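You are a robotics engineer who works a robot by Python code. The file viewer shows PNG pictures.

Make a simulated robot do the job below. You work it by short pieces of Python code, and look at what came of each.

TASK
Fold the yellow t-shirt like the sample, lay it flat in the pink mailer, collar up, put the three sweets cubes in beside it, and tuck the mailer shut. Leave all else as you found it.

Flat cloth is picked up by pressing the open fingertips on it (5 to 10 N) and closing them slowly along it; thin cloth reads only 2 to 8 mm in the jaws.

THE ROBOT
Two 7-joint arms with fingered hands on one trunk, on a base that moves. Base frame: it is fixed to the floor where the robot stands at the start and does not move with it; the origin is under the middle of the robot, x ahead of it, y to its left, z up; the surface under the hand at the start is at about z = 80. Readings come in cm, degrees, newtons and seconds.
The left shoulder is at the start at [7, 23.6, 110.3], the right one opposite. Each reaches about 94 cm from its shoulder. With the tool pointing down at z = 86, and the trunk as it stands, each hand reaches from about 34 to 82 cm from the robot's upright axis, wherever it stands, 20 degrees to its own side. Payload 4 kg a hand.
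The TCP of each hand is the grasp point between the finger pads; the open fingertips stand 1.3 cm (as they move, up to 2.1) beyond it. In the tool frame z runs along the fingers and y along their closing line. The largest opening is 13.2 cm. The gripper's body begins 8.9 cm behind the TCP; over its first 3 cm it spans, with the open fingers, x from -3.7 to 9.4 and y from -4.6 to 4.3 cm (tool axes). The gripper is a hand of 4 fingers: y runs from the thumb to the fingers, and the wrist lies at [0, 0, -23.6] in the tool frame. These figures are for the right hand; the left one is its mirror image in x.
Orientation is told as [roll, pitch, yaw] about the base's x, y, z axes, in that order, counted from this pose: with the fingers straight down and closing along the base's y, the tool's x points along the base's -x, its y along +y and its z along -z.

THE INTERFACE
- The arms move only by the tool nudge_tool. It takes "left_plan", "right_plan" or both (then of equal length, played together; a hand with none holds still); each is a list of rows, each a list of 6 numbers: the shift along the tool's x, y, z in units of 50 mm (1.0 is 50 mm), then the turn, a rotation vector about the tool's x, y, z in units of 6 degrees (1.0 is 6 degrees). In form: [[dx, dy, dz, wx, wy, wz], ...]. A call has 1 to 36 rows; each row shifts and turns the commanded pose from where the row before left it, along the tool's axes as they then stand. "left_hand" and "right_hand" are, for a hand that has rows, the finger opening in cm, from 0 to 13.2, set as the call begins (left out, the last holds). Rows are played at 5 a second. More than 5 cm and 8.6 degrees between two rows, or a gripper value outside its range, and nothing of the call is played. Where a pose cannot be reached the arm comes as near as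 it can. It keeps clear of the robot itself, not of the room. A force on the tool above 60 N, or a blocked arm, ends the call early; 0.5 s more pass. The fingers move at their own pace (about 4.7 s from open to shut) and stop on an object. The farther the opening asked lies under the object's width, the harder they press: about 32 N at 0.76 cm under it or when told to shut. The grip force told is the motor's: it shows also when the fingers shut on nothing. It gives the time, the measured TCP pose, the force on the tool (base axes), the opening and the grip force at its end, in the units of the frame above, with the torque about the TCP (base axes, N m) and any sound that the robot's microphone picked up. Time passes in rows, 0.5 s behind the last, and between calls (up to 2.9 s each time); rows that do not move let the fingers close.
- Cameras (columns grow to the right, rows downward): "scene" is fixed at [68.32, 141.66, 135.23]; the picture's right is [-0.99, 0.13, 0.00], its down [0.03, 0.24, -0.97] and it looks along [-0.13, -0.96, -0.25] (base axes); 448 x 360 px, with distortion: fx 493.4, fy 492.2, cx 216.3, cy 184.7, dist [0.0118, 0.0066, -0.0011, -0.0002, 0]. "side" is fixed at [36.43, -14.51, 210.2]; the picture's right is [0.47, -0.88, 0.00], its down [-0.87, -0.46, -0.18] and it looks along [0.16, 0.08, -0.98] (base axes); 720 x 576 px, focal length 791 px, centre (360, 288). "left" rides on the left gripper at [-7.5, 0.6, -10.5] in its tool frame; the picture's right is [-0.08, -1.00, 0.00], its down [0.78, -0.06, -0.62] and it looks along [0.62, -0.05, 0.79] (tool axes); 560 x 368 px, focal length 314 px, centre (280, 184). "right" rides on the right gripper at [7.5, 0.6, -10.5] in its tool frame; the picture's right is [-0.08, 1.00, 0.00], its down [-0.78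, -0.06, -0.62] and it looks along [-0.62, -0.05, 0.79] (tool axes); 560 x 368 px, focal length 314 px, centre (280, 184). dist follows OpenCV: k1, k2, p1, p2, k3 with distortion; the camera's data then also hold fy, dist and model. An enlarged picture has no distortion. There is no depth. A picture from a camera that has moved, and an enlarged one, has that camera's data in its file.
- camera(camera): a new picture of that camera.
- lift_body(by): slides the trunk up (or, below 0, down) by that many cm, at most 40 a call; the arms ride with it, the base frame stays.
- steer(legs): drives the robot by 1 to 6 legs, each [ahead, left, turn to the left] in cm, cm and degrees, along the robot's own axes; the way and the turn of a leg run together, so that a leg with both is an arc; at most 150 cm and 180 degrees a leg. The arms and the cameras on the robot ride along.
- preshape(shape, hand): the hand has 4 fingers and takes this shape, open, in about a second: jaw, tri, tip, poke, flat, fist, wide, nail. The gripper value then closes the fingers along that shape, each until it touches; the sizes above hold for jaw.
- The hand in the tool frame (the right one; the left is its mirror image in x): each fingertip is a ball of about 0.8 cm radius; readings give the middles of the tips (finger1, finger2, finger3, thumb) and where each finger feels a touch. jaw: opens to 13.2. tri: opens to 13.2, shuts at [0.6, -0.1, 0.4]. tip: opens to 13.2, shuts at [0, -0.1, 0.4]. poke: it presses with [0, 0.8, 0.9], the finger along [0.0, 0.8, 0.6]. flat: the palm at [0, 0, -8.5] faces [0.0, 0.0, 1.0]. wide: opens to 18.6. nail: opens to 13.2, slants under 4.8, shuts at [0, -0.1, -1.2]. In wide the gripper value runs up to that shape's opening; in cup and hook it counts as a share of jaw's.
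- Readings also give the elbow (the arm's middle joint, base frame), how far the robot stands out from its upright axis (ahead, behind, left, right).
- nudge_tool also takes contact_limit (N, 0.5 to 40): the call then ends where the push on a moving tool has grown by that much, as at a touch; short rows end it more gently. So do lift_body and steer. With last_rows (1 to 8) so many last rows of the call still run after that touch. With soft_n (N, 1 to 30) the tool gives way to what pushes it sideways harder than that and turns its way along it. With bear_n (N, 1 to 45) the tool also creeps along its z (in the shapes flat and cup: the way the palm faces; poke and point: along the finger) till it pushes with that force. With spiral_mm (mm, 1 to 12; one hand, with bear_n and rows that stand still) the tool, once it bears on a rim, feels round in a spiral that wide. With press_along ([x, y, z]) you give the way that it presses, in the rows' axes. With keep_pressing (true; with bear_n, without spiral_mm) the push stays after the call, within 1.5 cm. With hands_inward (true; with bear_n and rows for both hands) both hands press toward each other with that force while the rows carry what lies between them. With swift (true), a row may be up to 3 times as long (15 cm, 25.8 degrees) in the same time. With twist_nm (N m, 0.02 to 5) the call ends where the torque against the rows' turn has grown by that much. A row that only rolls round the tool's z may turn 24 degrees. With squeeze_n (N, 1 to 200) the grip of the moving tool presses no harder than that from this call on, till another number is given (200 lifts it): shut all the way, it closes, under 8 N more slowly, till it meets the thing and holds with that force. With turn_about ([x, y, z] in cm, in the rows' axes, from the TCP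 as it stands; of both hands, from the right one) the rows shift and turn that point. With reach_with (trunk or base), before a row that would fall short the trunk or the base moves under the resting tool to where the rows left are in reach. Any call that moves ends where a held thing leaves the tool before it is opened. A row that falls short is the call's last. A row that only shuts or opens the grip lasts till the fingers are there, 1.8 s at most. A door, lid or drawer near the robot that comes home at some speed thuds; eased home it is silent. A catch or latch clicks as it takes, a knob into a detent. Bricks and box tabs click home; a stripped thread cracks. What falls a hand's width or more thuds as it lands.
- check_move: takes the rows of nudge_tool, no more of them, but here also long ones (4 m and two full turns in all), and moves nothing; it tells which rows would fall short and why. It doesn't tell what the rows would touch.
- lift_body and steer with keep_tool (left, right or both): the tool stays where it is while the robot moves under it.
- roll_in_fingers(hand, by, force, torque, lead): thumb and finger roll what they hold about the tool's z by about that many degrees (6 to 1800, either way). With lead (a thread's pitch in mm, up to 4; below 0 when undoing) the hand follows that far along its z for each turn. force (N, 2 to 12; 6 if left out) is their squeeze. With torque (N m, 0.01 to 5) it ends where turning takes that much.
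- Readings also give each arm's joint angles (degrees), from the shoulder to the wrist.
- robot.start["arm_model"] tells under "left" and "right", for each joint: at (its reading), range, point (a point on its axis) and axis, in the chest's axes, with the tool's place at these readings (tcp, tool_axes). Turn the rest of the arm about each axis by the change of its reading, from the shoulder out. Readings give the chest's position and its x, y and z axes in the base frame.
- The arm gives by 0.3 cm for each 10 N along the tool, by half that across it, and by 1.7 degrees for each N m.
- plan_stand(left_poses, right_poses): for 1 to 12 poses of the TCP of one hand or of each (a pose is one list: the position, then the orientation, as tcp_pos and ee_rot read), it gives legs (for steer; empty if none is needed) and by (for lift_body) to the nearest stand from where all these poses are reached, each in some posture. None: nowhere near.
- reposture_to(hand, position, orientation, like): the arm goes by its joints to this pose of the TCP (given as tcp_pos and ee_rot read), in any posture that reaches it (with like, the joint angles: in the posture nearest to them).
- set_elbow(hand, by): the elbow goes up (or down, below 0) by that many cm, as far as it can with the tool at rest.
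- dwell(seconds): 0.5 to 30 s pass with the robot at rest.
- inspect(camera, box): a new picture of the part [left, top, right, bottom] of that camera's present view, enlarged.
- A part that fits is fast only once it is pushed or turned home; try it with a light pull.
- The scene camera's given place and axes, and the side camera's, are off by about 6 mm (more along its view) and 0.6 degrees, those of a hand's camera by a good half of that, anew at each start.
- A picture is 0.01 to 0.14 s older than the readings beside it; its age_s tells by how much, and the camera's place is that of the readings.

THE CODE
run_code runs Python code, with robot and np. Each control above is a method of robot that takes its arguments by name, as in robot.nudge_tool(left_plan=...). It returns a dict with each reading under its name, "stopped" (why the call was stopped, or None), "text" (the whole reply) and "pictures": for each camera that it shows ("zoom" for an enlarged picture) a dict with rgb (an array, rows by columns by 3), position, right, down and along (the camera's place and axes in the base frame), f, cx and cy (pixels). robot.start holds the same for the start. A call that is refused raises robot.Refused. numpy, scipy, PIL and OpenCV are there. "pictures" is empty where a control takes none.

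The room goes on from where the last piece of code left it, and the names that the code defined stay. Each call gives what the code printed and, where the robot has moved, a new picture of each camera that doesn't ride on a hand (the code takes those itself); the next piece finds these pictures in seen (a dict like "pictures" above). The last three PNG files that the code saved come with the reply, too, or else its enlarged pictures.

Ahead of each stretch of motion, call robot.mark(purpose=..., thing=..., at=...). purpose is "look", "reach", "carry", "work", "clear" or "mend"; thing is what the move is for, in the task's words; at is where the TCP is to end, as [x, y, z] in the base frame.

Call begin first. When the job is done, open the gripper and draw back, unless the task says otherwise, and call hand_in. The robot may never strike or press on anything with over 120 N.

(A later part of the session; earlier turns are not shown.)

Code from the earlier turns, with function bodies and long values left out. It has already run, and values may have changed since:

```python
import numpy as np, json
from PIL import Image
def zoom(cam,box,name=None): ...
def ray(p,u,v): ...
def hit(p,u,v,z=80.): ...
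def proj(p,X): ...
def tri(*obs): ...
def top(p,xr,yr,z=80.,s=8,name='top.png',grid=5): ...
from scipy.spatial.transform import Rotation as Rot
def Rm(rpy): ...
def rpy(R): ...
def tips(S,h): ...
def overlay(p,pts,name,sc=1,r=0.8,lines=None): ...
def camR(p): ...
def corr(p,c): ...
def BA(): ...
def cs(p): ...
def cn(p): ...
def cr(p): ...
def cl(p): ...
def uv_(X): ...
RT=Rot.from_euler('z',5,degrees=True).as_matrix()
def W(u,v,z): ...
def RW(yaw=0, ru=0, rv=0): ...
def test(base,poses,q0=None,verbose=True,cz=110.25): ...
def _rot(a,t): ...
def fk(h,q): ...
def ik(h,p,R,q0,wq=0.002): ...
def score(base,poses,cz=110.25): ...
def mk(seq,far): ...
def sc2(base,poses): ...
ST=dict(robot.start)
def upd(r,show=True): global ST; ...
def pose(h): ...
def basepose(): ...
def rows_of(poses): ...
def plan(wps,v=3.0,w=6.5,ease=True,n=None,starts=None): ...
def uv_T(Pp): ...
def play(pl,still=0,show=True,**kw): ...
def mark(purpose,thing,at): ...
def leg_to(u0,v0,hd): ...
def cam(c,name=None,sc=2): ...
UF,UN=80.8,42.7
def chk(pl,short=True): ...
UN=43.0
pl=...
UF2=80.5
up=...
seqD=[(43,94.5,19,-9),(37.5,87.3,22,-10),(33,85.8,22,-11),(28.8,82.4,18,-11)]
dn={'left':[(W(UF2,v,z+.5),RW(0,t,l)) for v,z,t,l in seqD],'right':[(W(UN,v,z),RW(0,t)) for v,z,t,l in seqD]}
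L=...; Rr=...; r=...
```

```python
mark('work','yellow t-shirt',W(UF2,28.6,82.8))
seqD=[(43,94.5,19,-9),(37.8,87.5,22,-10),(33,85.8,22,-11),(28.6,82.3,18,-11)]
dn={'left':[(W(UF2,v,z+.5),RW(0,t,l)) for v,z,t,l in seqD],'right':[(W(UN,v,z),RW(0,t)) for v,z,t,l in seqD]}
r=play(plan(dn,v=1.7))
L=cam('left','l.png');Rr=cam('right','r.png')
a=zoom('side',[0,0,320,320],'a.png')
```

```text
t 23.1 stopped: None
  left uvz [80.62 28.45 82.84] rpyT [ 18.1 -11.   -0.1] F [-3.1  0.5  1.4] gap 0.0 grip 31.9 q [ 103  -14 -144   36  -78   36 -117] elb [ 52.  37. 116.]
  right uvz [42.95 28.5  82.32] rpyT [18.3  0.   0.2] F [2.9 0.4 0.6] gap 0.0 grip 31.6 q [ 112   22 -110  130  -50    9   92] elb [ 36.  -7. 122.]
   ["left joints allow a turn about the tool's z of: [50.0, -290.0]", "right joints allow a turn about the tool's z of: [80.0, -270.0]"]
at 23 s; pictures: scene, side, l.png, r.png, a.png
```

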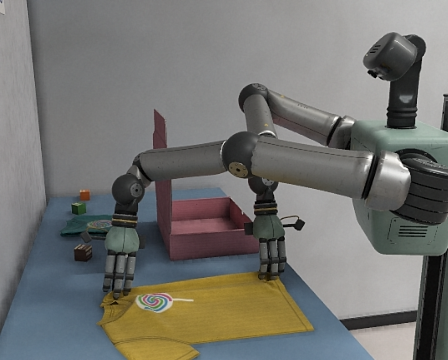

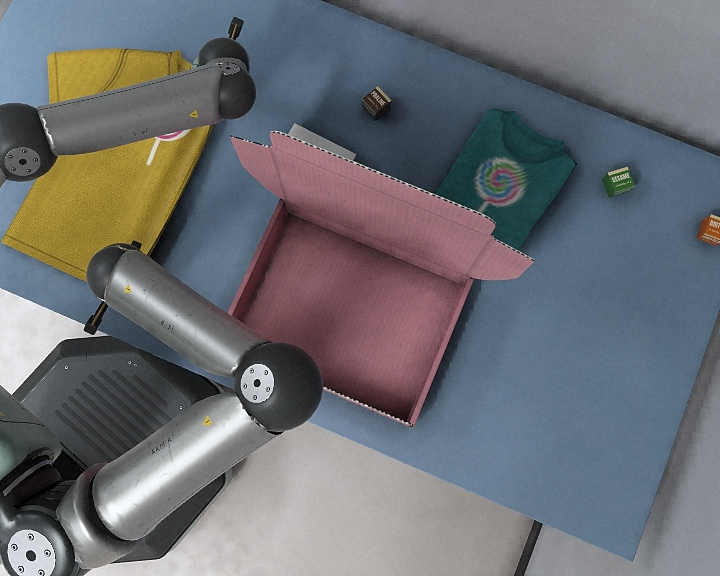

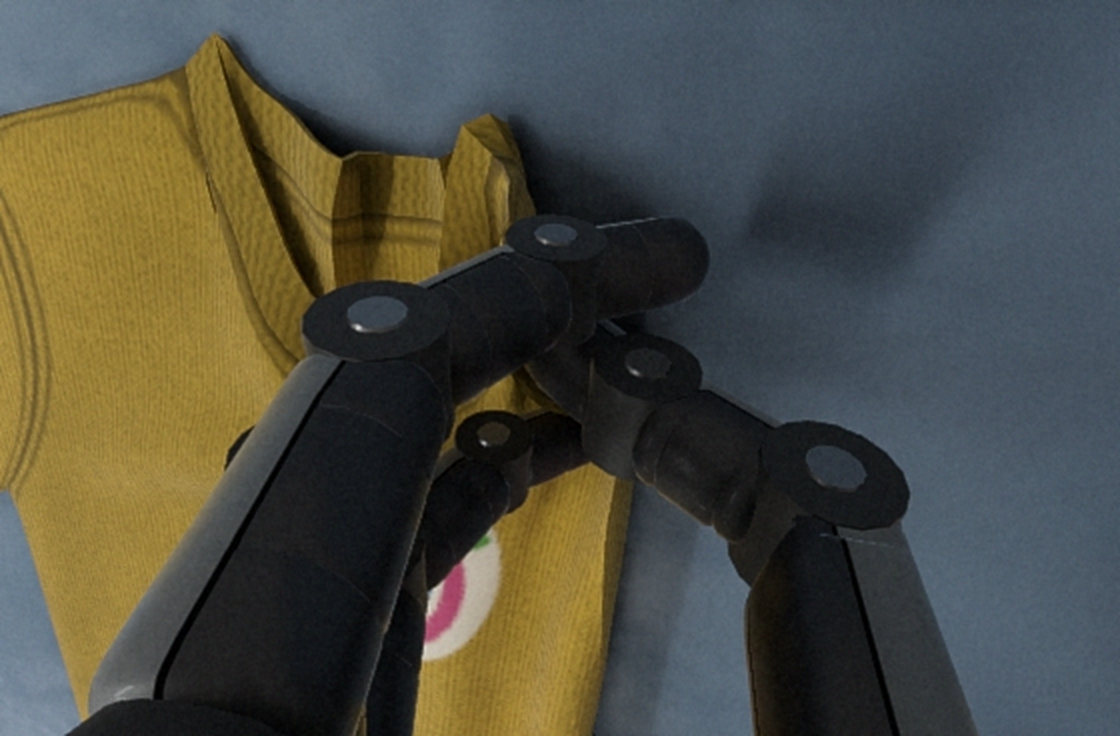

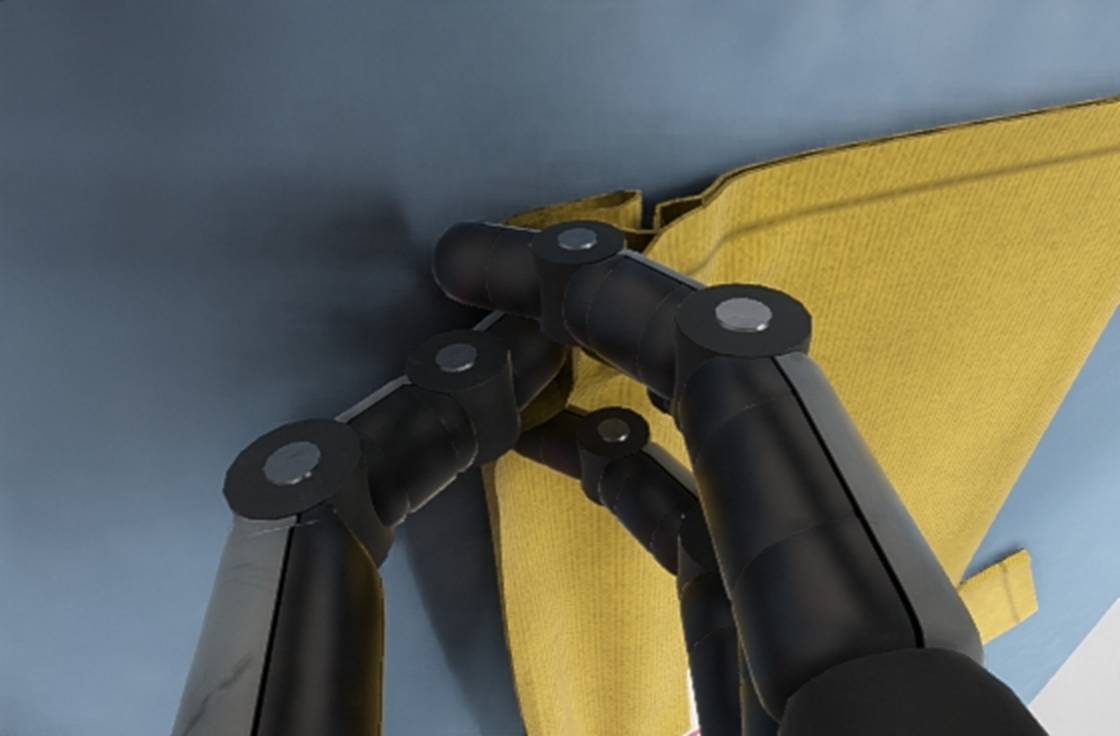

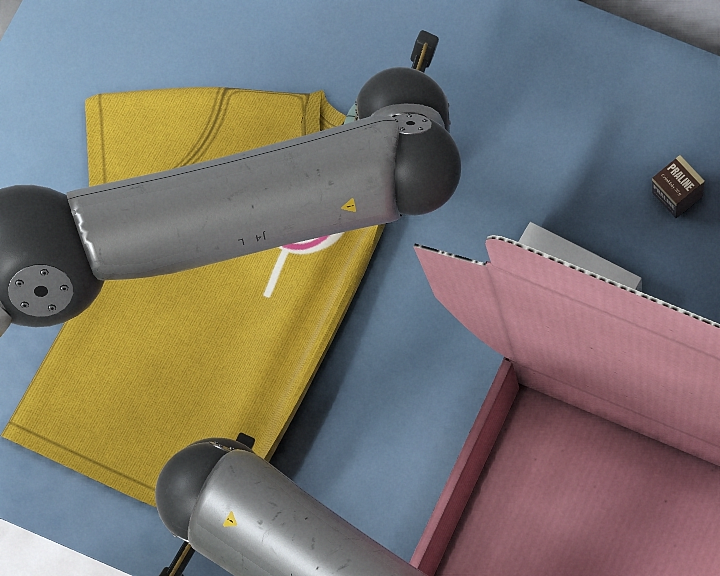

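```python
a=zoom('right',[230,70,390,175],'a.png')
print('flap edge',uv_(hit(Rr,640/2,192/2,80.4)),uv_(hit(Rr,505/2,218/2,80.4)))
sd=cs(seen['side'])
print('hemL',uv_(hit(sd,2/1.8,435/1.8,80.3)),'slv',uv_(hit(sd,86/1.8,99/1.8,80.3)),'stick',uv_(hit(sd,267/1.8,296/1.8,80.5)),'edge',uv_(hit(sd,335/1.8,330/1.8,82)))
top(sd,(30,100),(10,75),z=80.8,s=12,name='top.png')
```

```text
flap edge [40.9  31.37 80.4 ] [40.85 28.21 80.4 ]
hemL [41.17 50.89 80.3 ] slv [74.73 59.26 80.3 ] stick [63.34 33.81 80.5 ] edge [62.5  25.84 82.  ]
at 23 s; pictures: a.png, top.png
```

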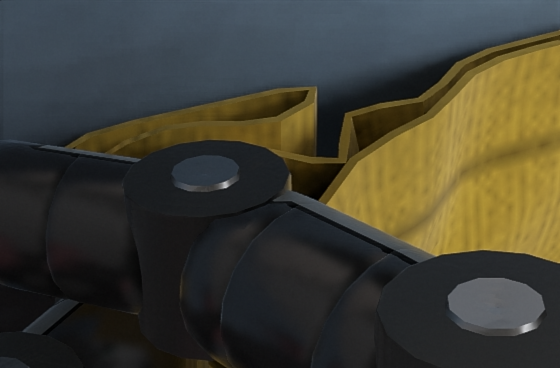

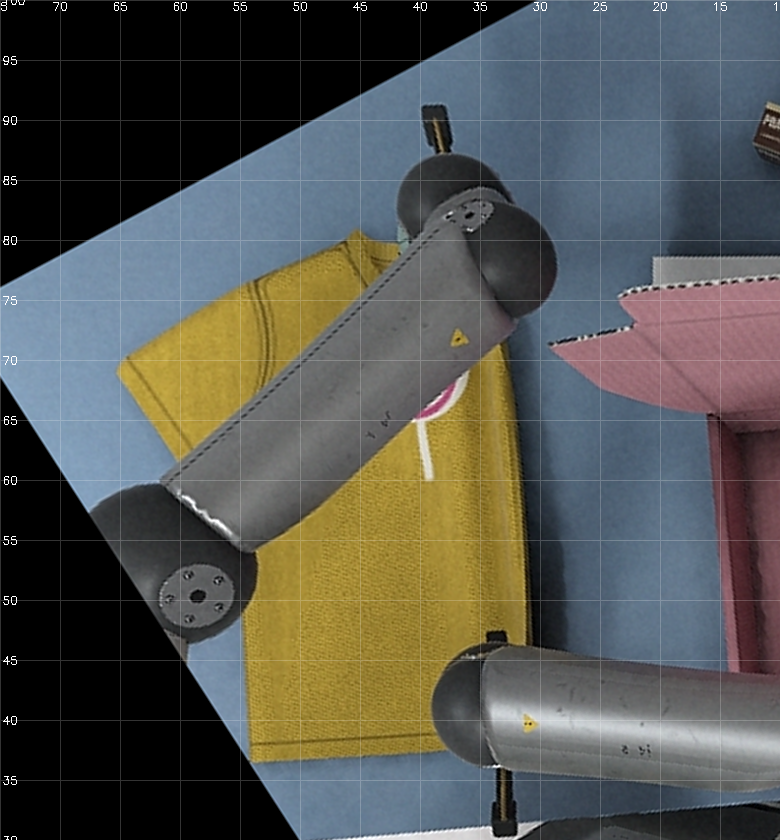

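```python
mark('clear','yellow t-shirt',W(UF2,30,88))
pl=plan({'left':[(W(UF2,27.6,82.9),RW(0,14,-11))],'right':[(W(UN,27.6,82.4),RW(0,14))]},n=5,ease=False)
r=play(pl,still=1,left_hand=4.2,right_hand=4.2,show=False)
pl=plan({'left':[(W(UF2,27.8,86),RW(0,10,-9)),(W(UF2,33,89),RW(0,3,-4))],'right':[(W(UN,27.8,85.5),RW(0,10)),(W(UN,33,88.5),RW(0,3))]},v=3)
r=play(pl)
L=cam('left','l.png');Rr=cam('right','r.png')
a=zoom('scene',[80,240,340,360],'a.png')
```

```text
t 27.7 stopped: None
  left uvz [80.46 33.04 88.97] rpyT [ 2.8 -4.3  0.4] F [0.1 0.1 0.3] gap 4.1 grip 0.0 q [ 114    9 -128   57  -75   33 -118] elb [ 55.  50. 123.]
  right uvz [43.   33.13 88.48] rpyT [ 2.8 -0.2  0. ] F [ 0.4 -0.2 -0.3] gap 4.25 grip 0.1 q [ 124    2 -101  121  -61   23  105] elb [ 38.   5. 129.]
   ["left joints allow a turn about the tool's z of: [60.0, -290.0]", "right joints allow a turn about the tool's z of: [70.0, -290.0]"]
at 28 s; pictures: scene, side, l.png, r.png, a.png
```

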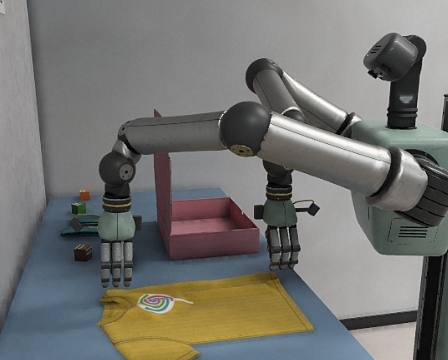

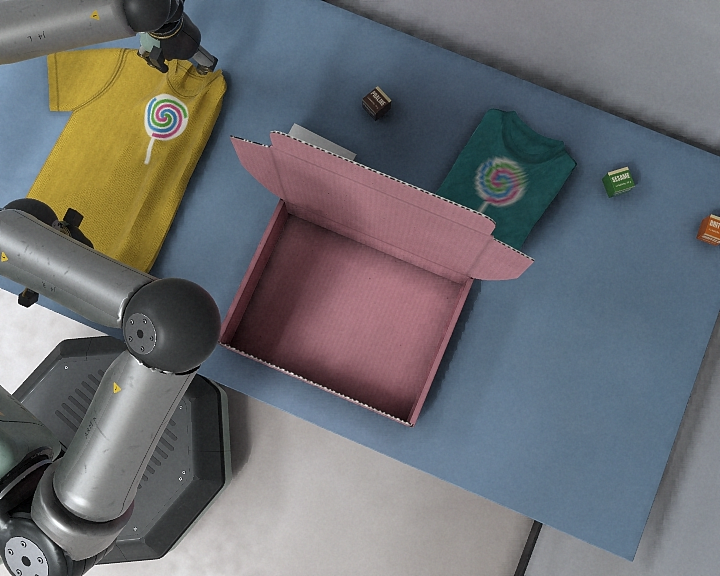

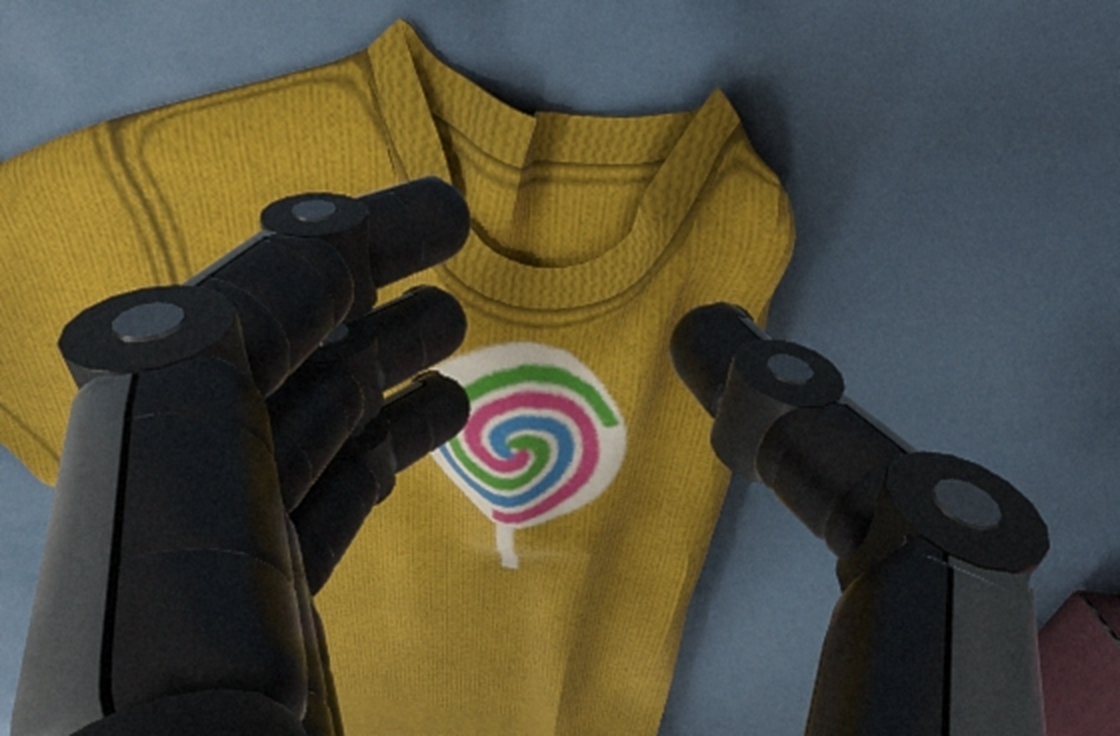

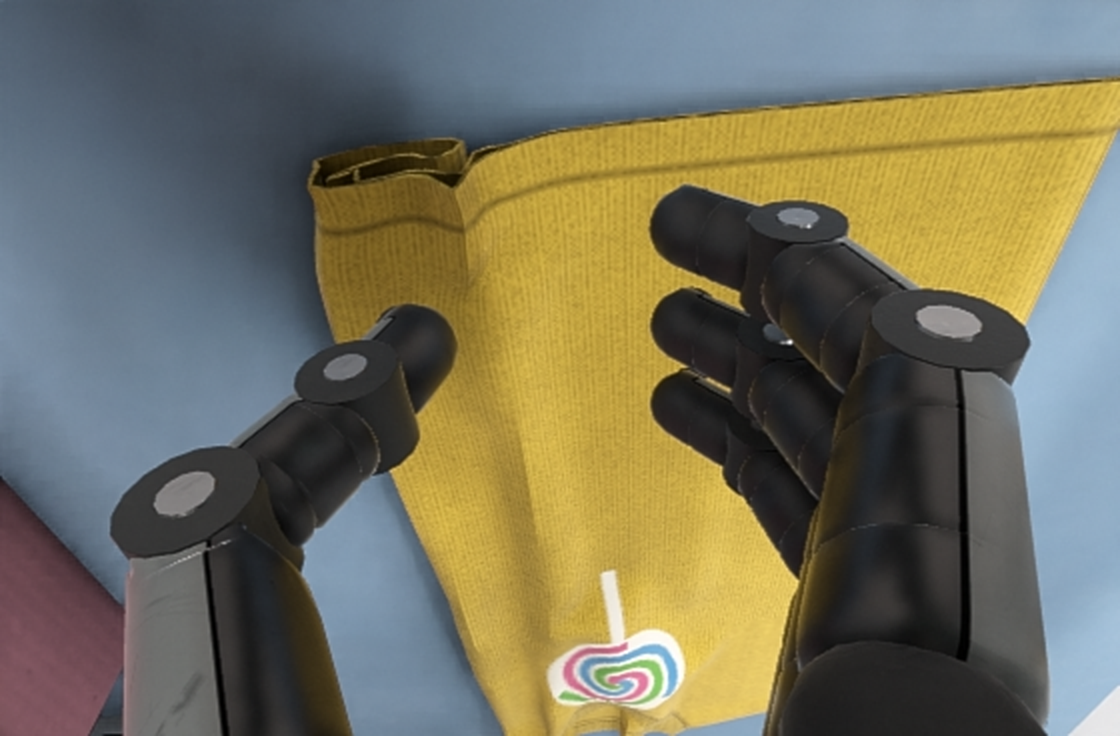

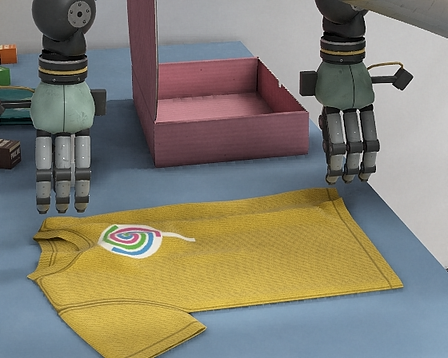

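```python
def topT(p,ur,vr,z=80.,s=12,name='top.png',grid=5):
    q=dict(p)
    for k in('position','right','down','along'): q[k]=np.array(p[k])@RT
    return top(q,ur,vr,z,s,name,grid)
a=cs(zoom('side',[20,20,270,300]))
topT(a,(36,92),(15,66),z=81,s=16,name='top.png')
b=cn(zoom('scene',[95,270,215,350],'b.png'))
Image.fromarray(b['rgb']).resize((896,720),Image.LANCZOS).save('b.png')
c=cr(zoom('right',[135,45,285,145],'c.png'))
sd=cs(seen['side'])
print('stickend',tri((L,510/2,568/2),(Rr,607/2,572/2),(sd,147,163))[0]@RT)
print('lolly',tri((L,515/2,452/2),(Rr,615/2,680/2),(sd,166,117))[0]@RT)
print('hem fold',uv_(hit(Rr,310/2,180/2,81)),'flap',uv_(hit(Rr,462/2,141/2,80.2)))
print('colL',uv_(hit(L,400/2,18/2,80.4)),'colR',uv_(hit(L,718/2,88/2,81)),'sh',uv_(hit(L,795/2,220/2,81)),'shL',uv_(hit(L,105/2,122/2,80.3)))
```

```text
stickend [63.34 34.25 80.75]
lolly [71.79 34.29 82.24]
hem fold [41.72 26.29 81.  ] flap [41.26 30.83 80.2 ]
colL [85.37 38.35 80.4 ] colR [84.55 29.4  81.  ] sh [81.07 26.2  81.  ] shL [81.67 47.65 80.3 ]
at 28 s; pictures: top.png, b.png, c.png
```

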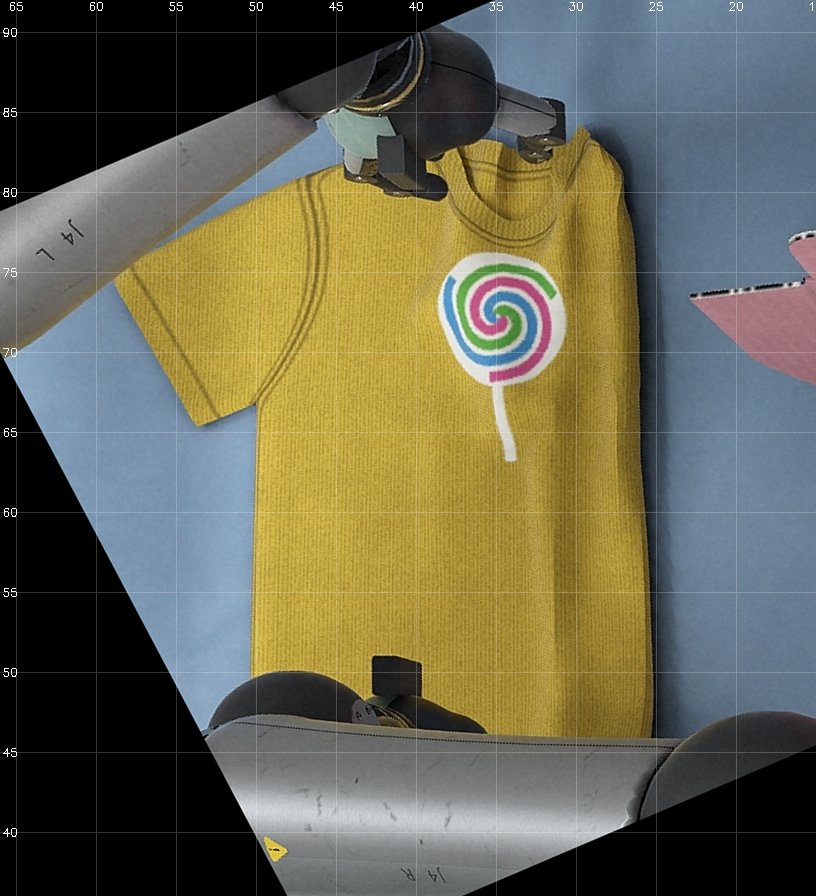

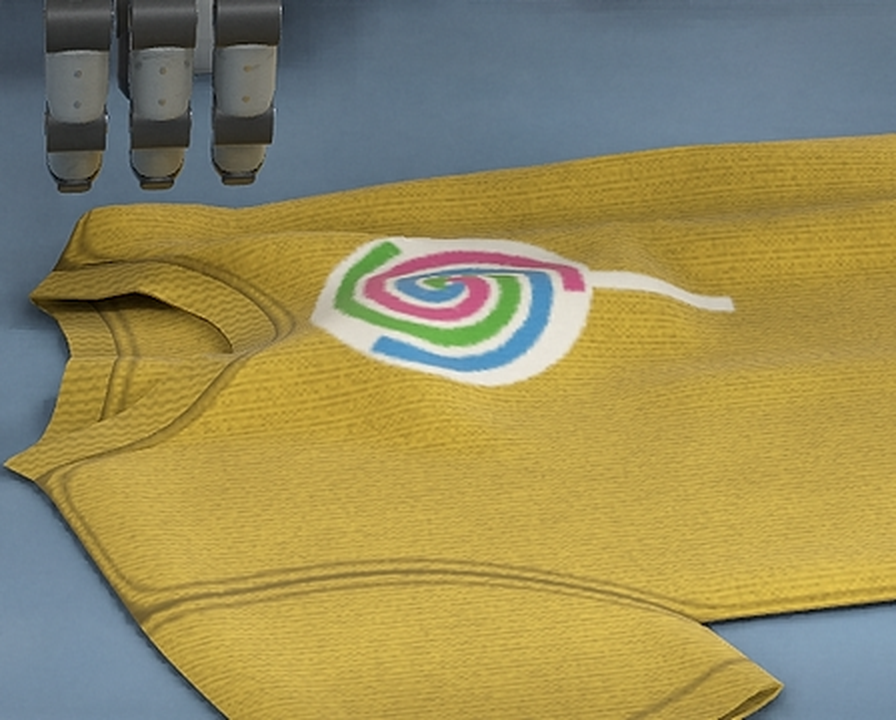

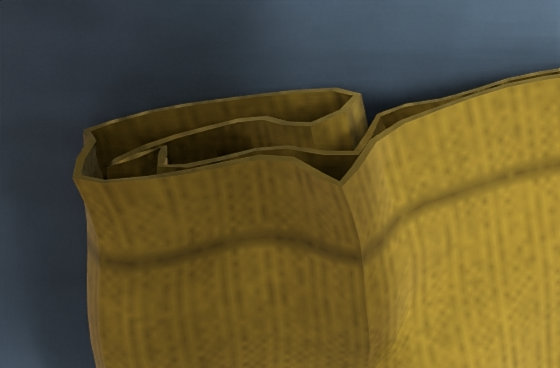

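```python
def chk_at(base,wps):
    """check poses as if the base stood at base (table frame)"""
    b0=basepose(); Ra=Rot.from_euler('z',b0[2]-base[2],degrees=True).as_matrix()
    f=lambda p,R:(Ra@(p-W(base[0],base[1],0))+W(b0[0],b0[1],0),Ra@R)
    return chk({h:[pose(h)]+[f(*w) for w in wps[h]] for h in wps})
UF=80.8;UN=43.4
seqB=[(42.4,84,0,0),(42.4,81.5,1,0),(39.5,89,-4,-3),(34,94.5,-9,-6),(27.5,97.6,-14,-8),(30,93,-18,-8),(33.5,87.3,-20,-6),(38,85.8,-20,-4),(41,82.8,-18,-2)]
wp={'left':[(W(UF,v,z+.5),RW(0,t,l)) for v,z,t,l in seqB],'right':[(W(UN,v,z),RW(0,t)) for v,z,t,l in seqB]}
for b in [basepose(),(9.6,40,-17),(9.6,43,-17),(9.6,36,-8),(10,40,-12)]:
    print(b); chk_at(b,wp)
```

```text
(np.float64(9.6), np.float64(36.1), -16.9)
check: ["right hand would fall short: row 7, 8, 9 (row 7: the arm would meet the robot's body; short by 1.0 cm and 0.0 degrees; no clear posture reaches the last pose from here; it does with the base 0.0 cm ahead and 10.0 to the left; it does with the tool turned by [15.0, 1.0, 0.0] degrees about the base axes; with reach_with the robot looks for a place from which the rows are in reach)"]
(9.6, 40, -17)
check: ["right hand would fall short: row 8, 9 (row 8: the arm would meet the robot's body; short by 1.2 cm and 0.0 degrees; the last pose is in reach with the trunk moved by -35.0 cm; with reach_with the robot looks for a place from which the rows are in reach)"]
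(9.6, 43, -17)
check: ['every row is in reach']
(9.6, 36, -8)
check: ["right hand would fall short: row 9 (row 9: the arm would meet the robot's body; short by 2.1 cm and 1.0 degrees; the last pose is in reach with the trunk moved by -35.0 cm; with reach_with the robot looks for a place from which the rows are in reach)"]
(10, 40, -12)
check: ['every row is in reach']
at 28 s; pictures: scene, side
```

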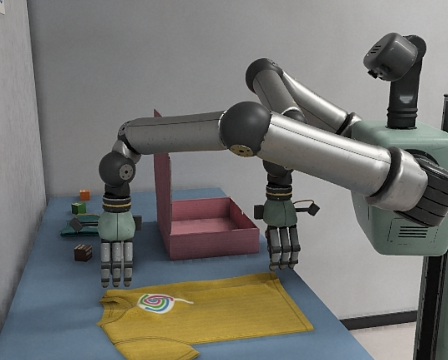

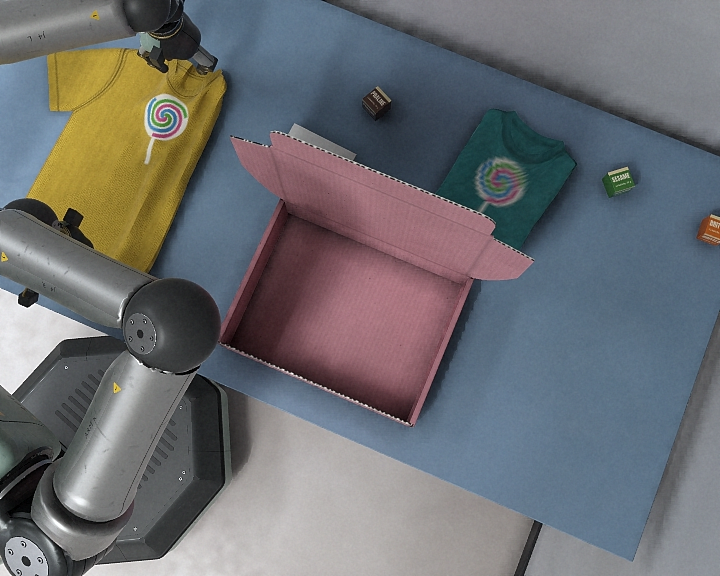

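```python
vF,vN=42.0,42.6
mark('reach','yellow t-shirt',W(UF,vF,82))
r=upd(robot.steer(legs=[leg_to(10,44,-17)]),False);print(basepose(),r['stopped'])
pl=plan({'left':[(W(UF,vF,83.6),RW(0,0.8))],'right':[(W(UN,vN,83.0),RW(0,0.8))]},v=2.5)
r=play(pl)
L=cam('left','l.png');Rr=cam('right','r.png')
```

```text
(np.float64(10.2), np.float64(44.2), -17.3) None
t 30.5 stopped: None
  left uvz [80.72 41.86 83.59] rpyT [0.9 0.1 0.2] F [0.2 0.1 0.5] gap 4.1 grip 0.1 q [ 109   11 -129   55  -72   34 -120] elb [ 57.  59. 120.]
  right uvz [43.42 42.52 83.02] rpyT [1.1 0.  0. ] F [-0.  -0.3 -0.2] gap 4.25 grip 0.0 q [ 119   -4 -105  118  -60   17  106] elb [ 41.  16. 126.]
   ["left joints allow a turn about the tool's z of: [60.0, -300.0]", "right joints allow a turn about the tool's z of: [70.0, -230.0]"]
at 31 s; pictures: scene, side, l.png, r.png
```

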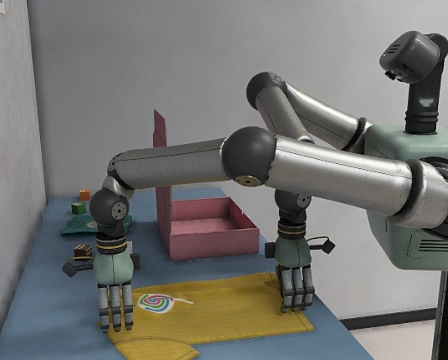

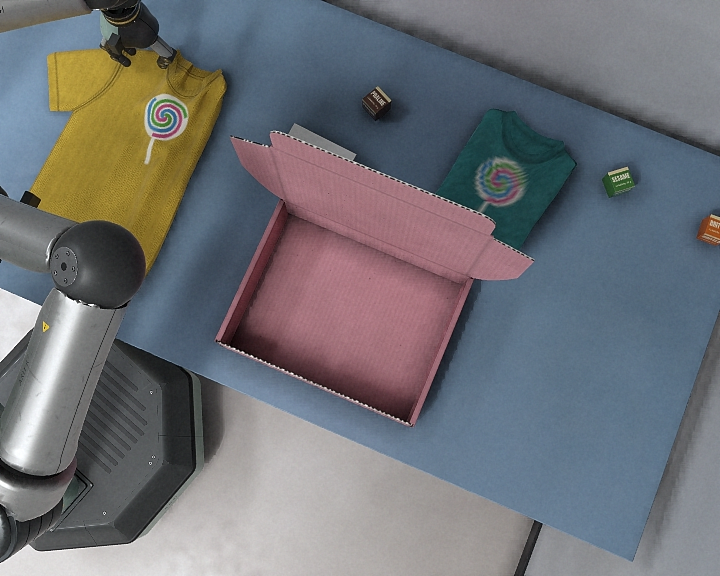

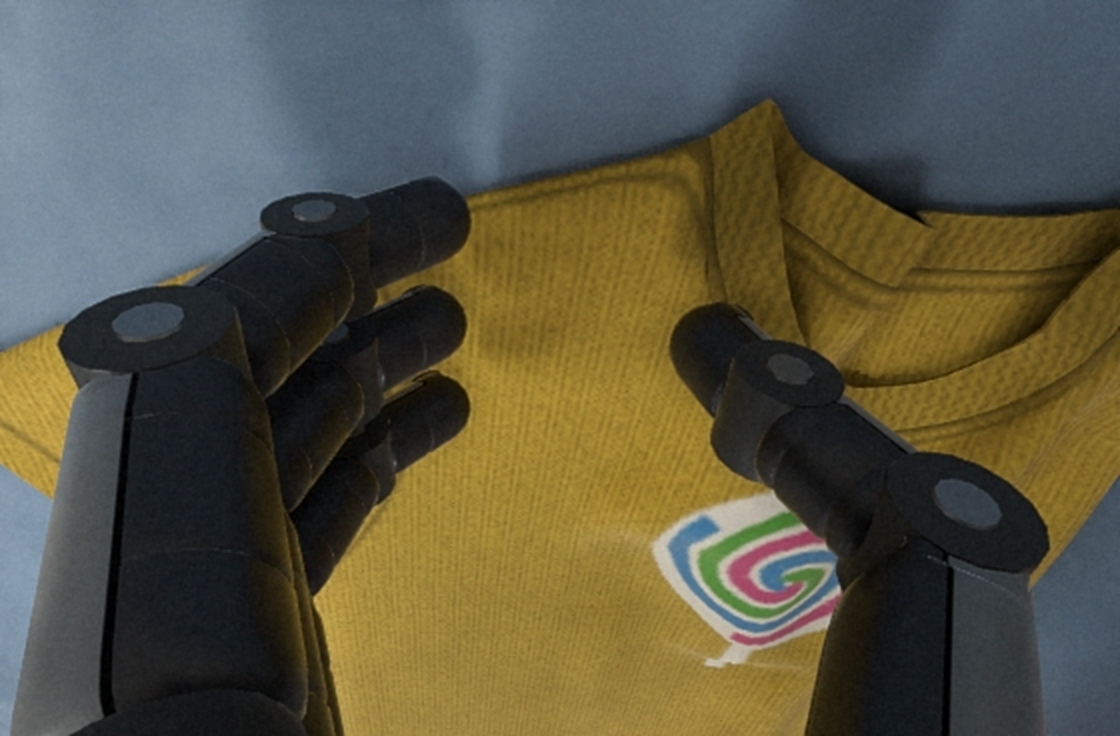

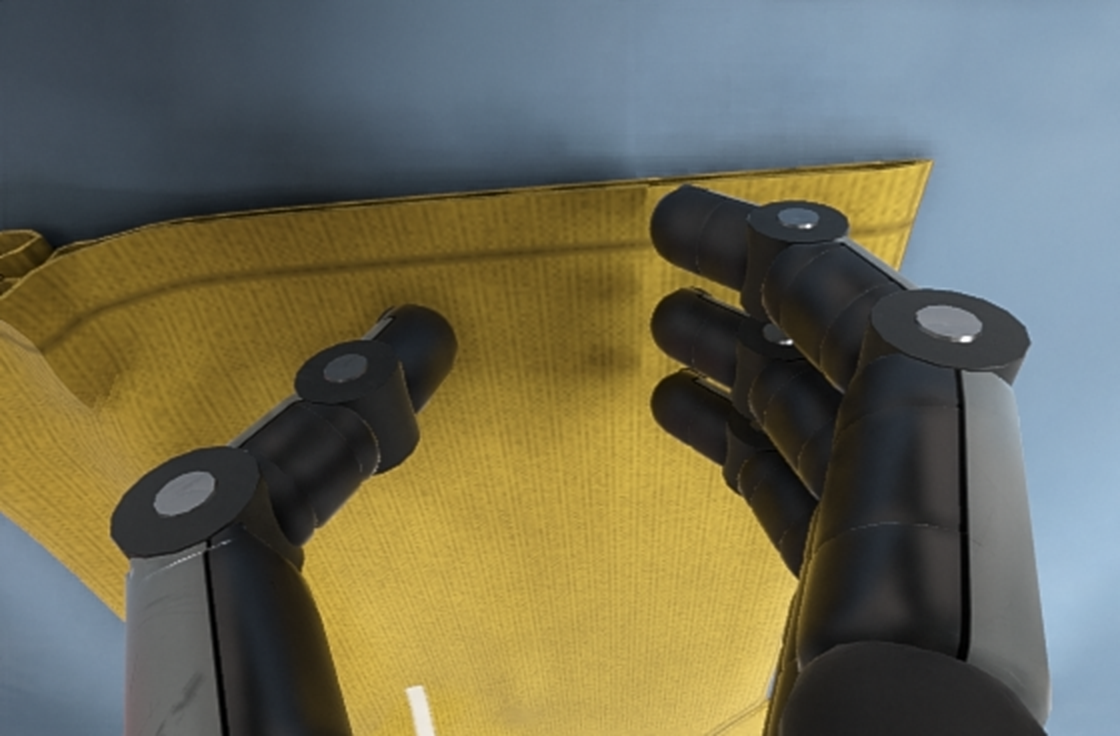

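```python
print('hemL',uv_(hit(Rr,931/2,161/2,80.3)),'colL',uv_(hit(L,770/2,99/2,80.4)))
mark('work','yellow t-shirt',W(UF,vF,82))
pl=plan({'left':[(W(UF,vF+.1,82.5),RW(0,0.8))],'right':[(W(UN,vN+.1,81.8),RW(0,0.8))]},n=2)
r=play(pl,still=5,bear_n=7.5)
print(ST['left_torque'],ST['right_torque'])
if min(ST['left_contact_force'][2],ST['right_contact_force'][2])>4:
    r=upd(robot.nudge_tool(left_plan=[[0]*6]*8,right_plan=[[0]*6]*8,left_hand=0,right_hand=0,bear_n=7.5))
    print(ST['left_fingertips'],ST['right_fingertips'])
L=cam('left','l.png');Rr=cam('right','r.png')
```

```text
hemL [41.22 51.11 80.3 ] colL [85.23 37.99 80.4 ]
t 32.4 stopped: None
  left uvz [80.85 42.07 82.12] rpyT [ 0.6  0.  -0.3] F [0.7 0.2 7. ] gap 4.13 grip 0.0 q [ 107   11 -129   55  -71   33 -120] elb [ 57.  59. 119.]
  right uvz [43.43 42.75 81.54] rpyT [ 0.7  0.  -0.1] F [ 0.  -0.7  8.4] gap 4.13 grip 0.1 q [ 117   -6 -106  117  -60   16  106] elb [ 41.  16. 125.]
   ['left_mean force: [0.53, 0.26, 7.69]', 'right_mean force: [0.78, -0.49, 9.12]', "left joints allow a turn about the tool's z of: [60.0, -300.0]", "right joints allow a turn about the tool's z of: [70.0, -200.0]"]
[-0.14, 0.05, 0.02] [0.13, 0.04, 0.0]
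t 36.6 stopped: None
  left uvz [80.78 42.   82.14] rpyT [ 0.8  0.  -0.4] F [-1.1 -1.   6.6] gap 0.0 grip 32.5 q [ 108   11 -129   55  -71   33 -120] elb [ 57.  59. 119.]
  right uvz [43.47 42.69 81.55] rpyT [ 0.7 -0.1  0. ] F [ 1.4 -1.7  7.5] gap 0.0 grip 32.3 q [ 117   -6 -106  117  -60   15  106] elb [ 41.  16. 125.]
   ['left_mean force: [-1.73, -0.82, 7.42]', 'right_mean force: [1.69, -1.01, 7.22]', "left joints allow a turn about the tool's z of: [60.0, -300.0]", "right joints allow a turn about the tool's z of: [70.0, -200.0]"]
[[-2.3, -1.53, -0.23], [-0.01, 0.8, 0.61], [2.31, -0.22, 0.19], [-0.01, -0.91, 0.14]] [[2.34, -1.09, -0.35], [0.02, 0.86, 0.63], [-2.35, -0.91, 0.1], [-0.02, -0.83, 0.25]]
at 37 s; pictures: scene, side, l.png, r.png
```

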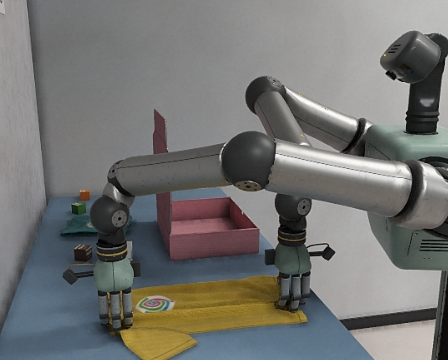

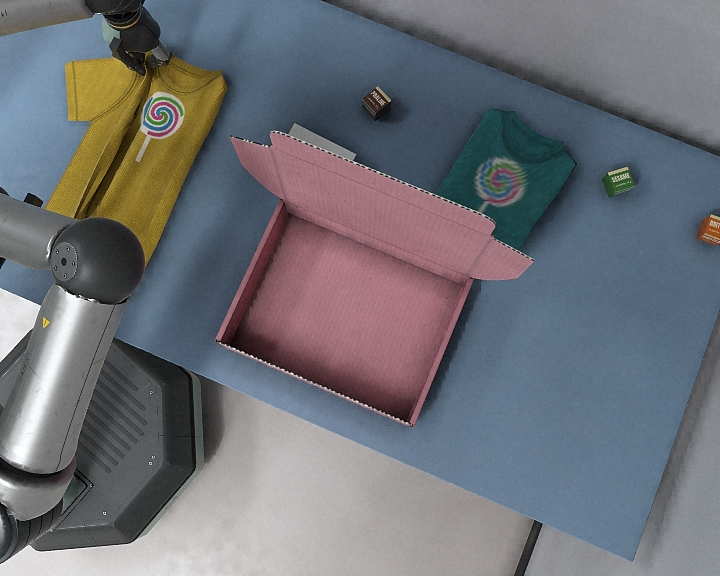

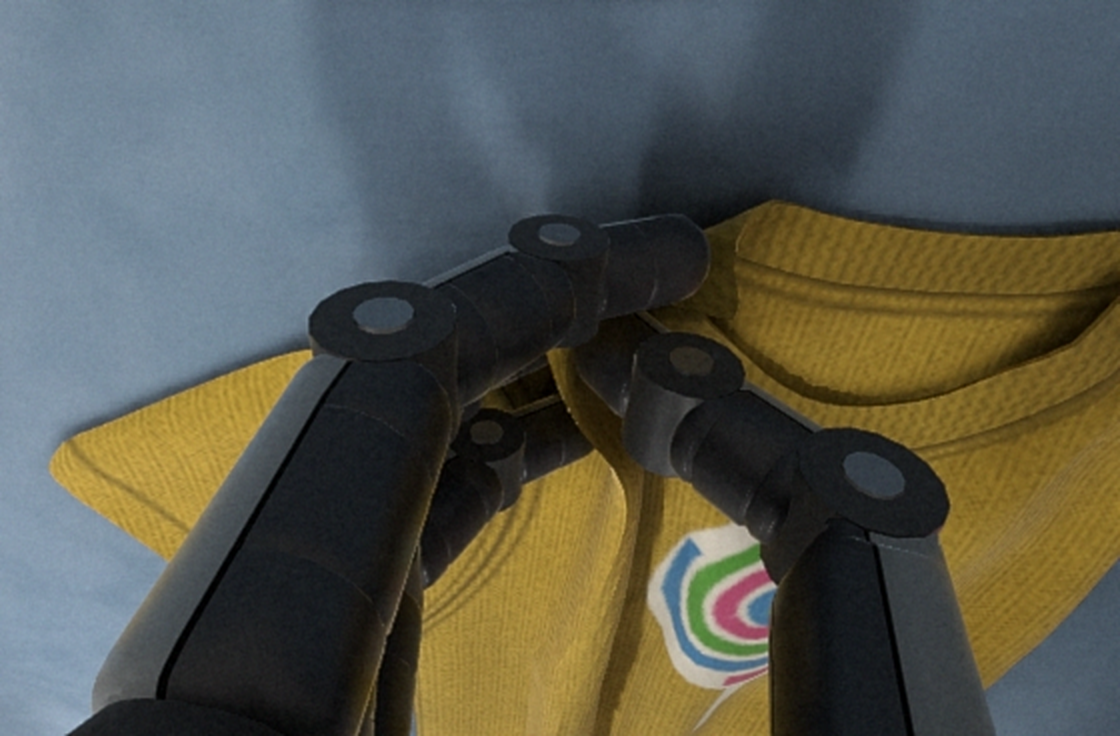

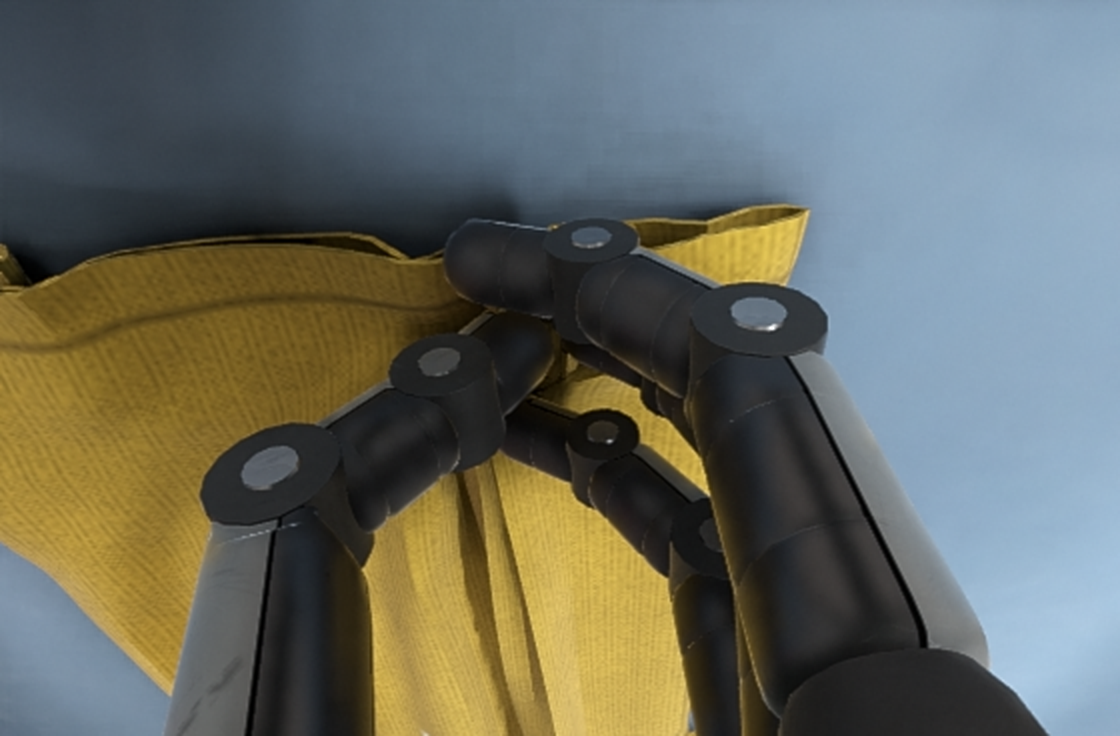

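```python
UF2=80.6
mark('work','yellow t-shirt',W(UF2,28.5,98))
seqU=[(41.8,84.5,-1,0),(39.5,89,-4,-3),(34.5,94.5,-9,-6),(28.5,97.6,-14,-8)]
up={'left':[(W(UF2,v-.4,z+.5),RW(0,t,l)) for v,z,t,l in seqU],'right':[(W(UN,v,z),RW(0,t)) for v,z,t,l in seqU]}
r=play(plan(up,v=2.0),still=1)
L=cam('left','l.png');Rr=cam('right','r.png')
a=cn(zoom('scene',[80,210,330,340],'a.png'))
Image.fromarray(a['rgb']).resize((1120,900),Image.LANCZOS).save('a.png')
```

```text
t 40.5 stopped: None
  left uvz [80.62 28.19 97.76] rpyT [-14.2  -8.1   0.1] F [-0.9  0.4  0. ] gap 0.0 grip 32.0 q [ 118    6 -118   51  -69   36 -113] elb [ 54.  56. 125.]
  right uvz [43.32 28.58 97.28] rpyT [-14.2   0.2   0.1] F [ 1.1  0.1 -0.3] gap 0.0 grip 31.9 q [ 145    8 -108  123  -68   42   92] elb [ 29.  12. 138.]
   ["left joints allow a turn about the tool's z of: [80.0, -290.0]", "right joints allow a turn about the tool's z of: [80.0, -270.0]"]
at 41 s; pictures: scene, side, l.png, r.png, a.png
```

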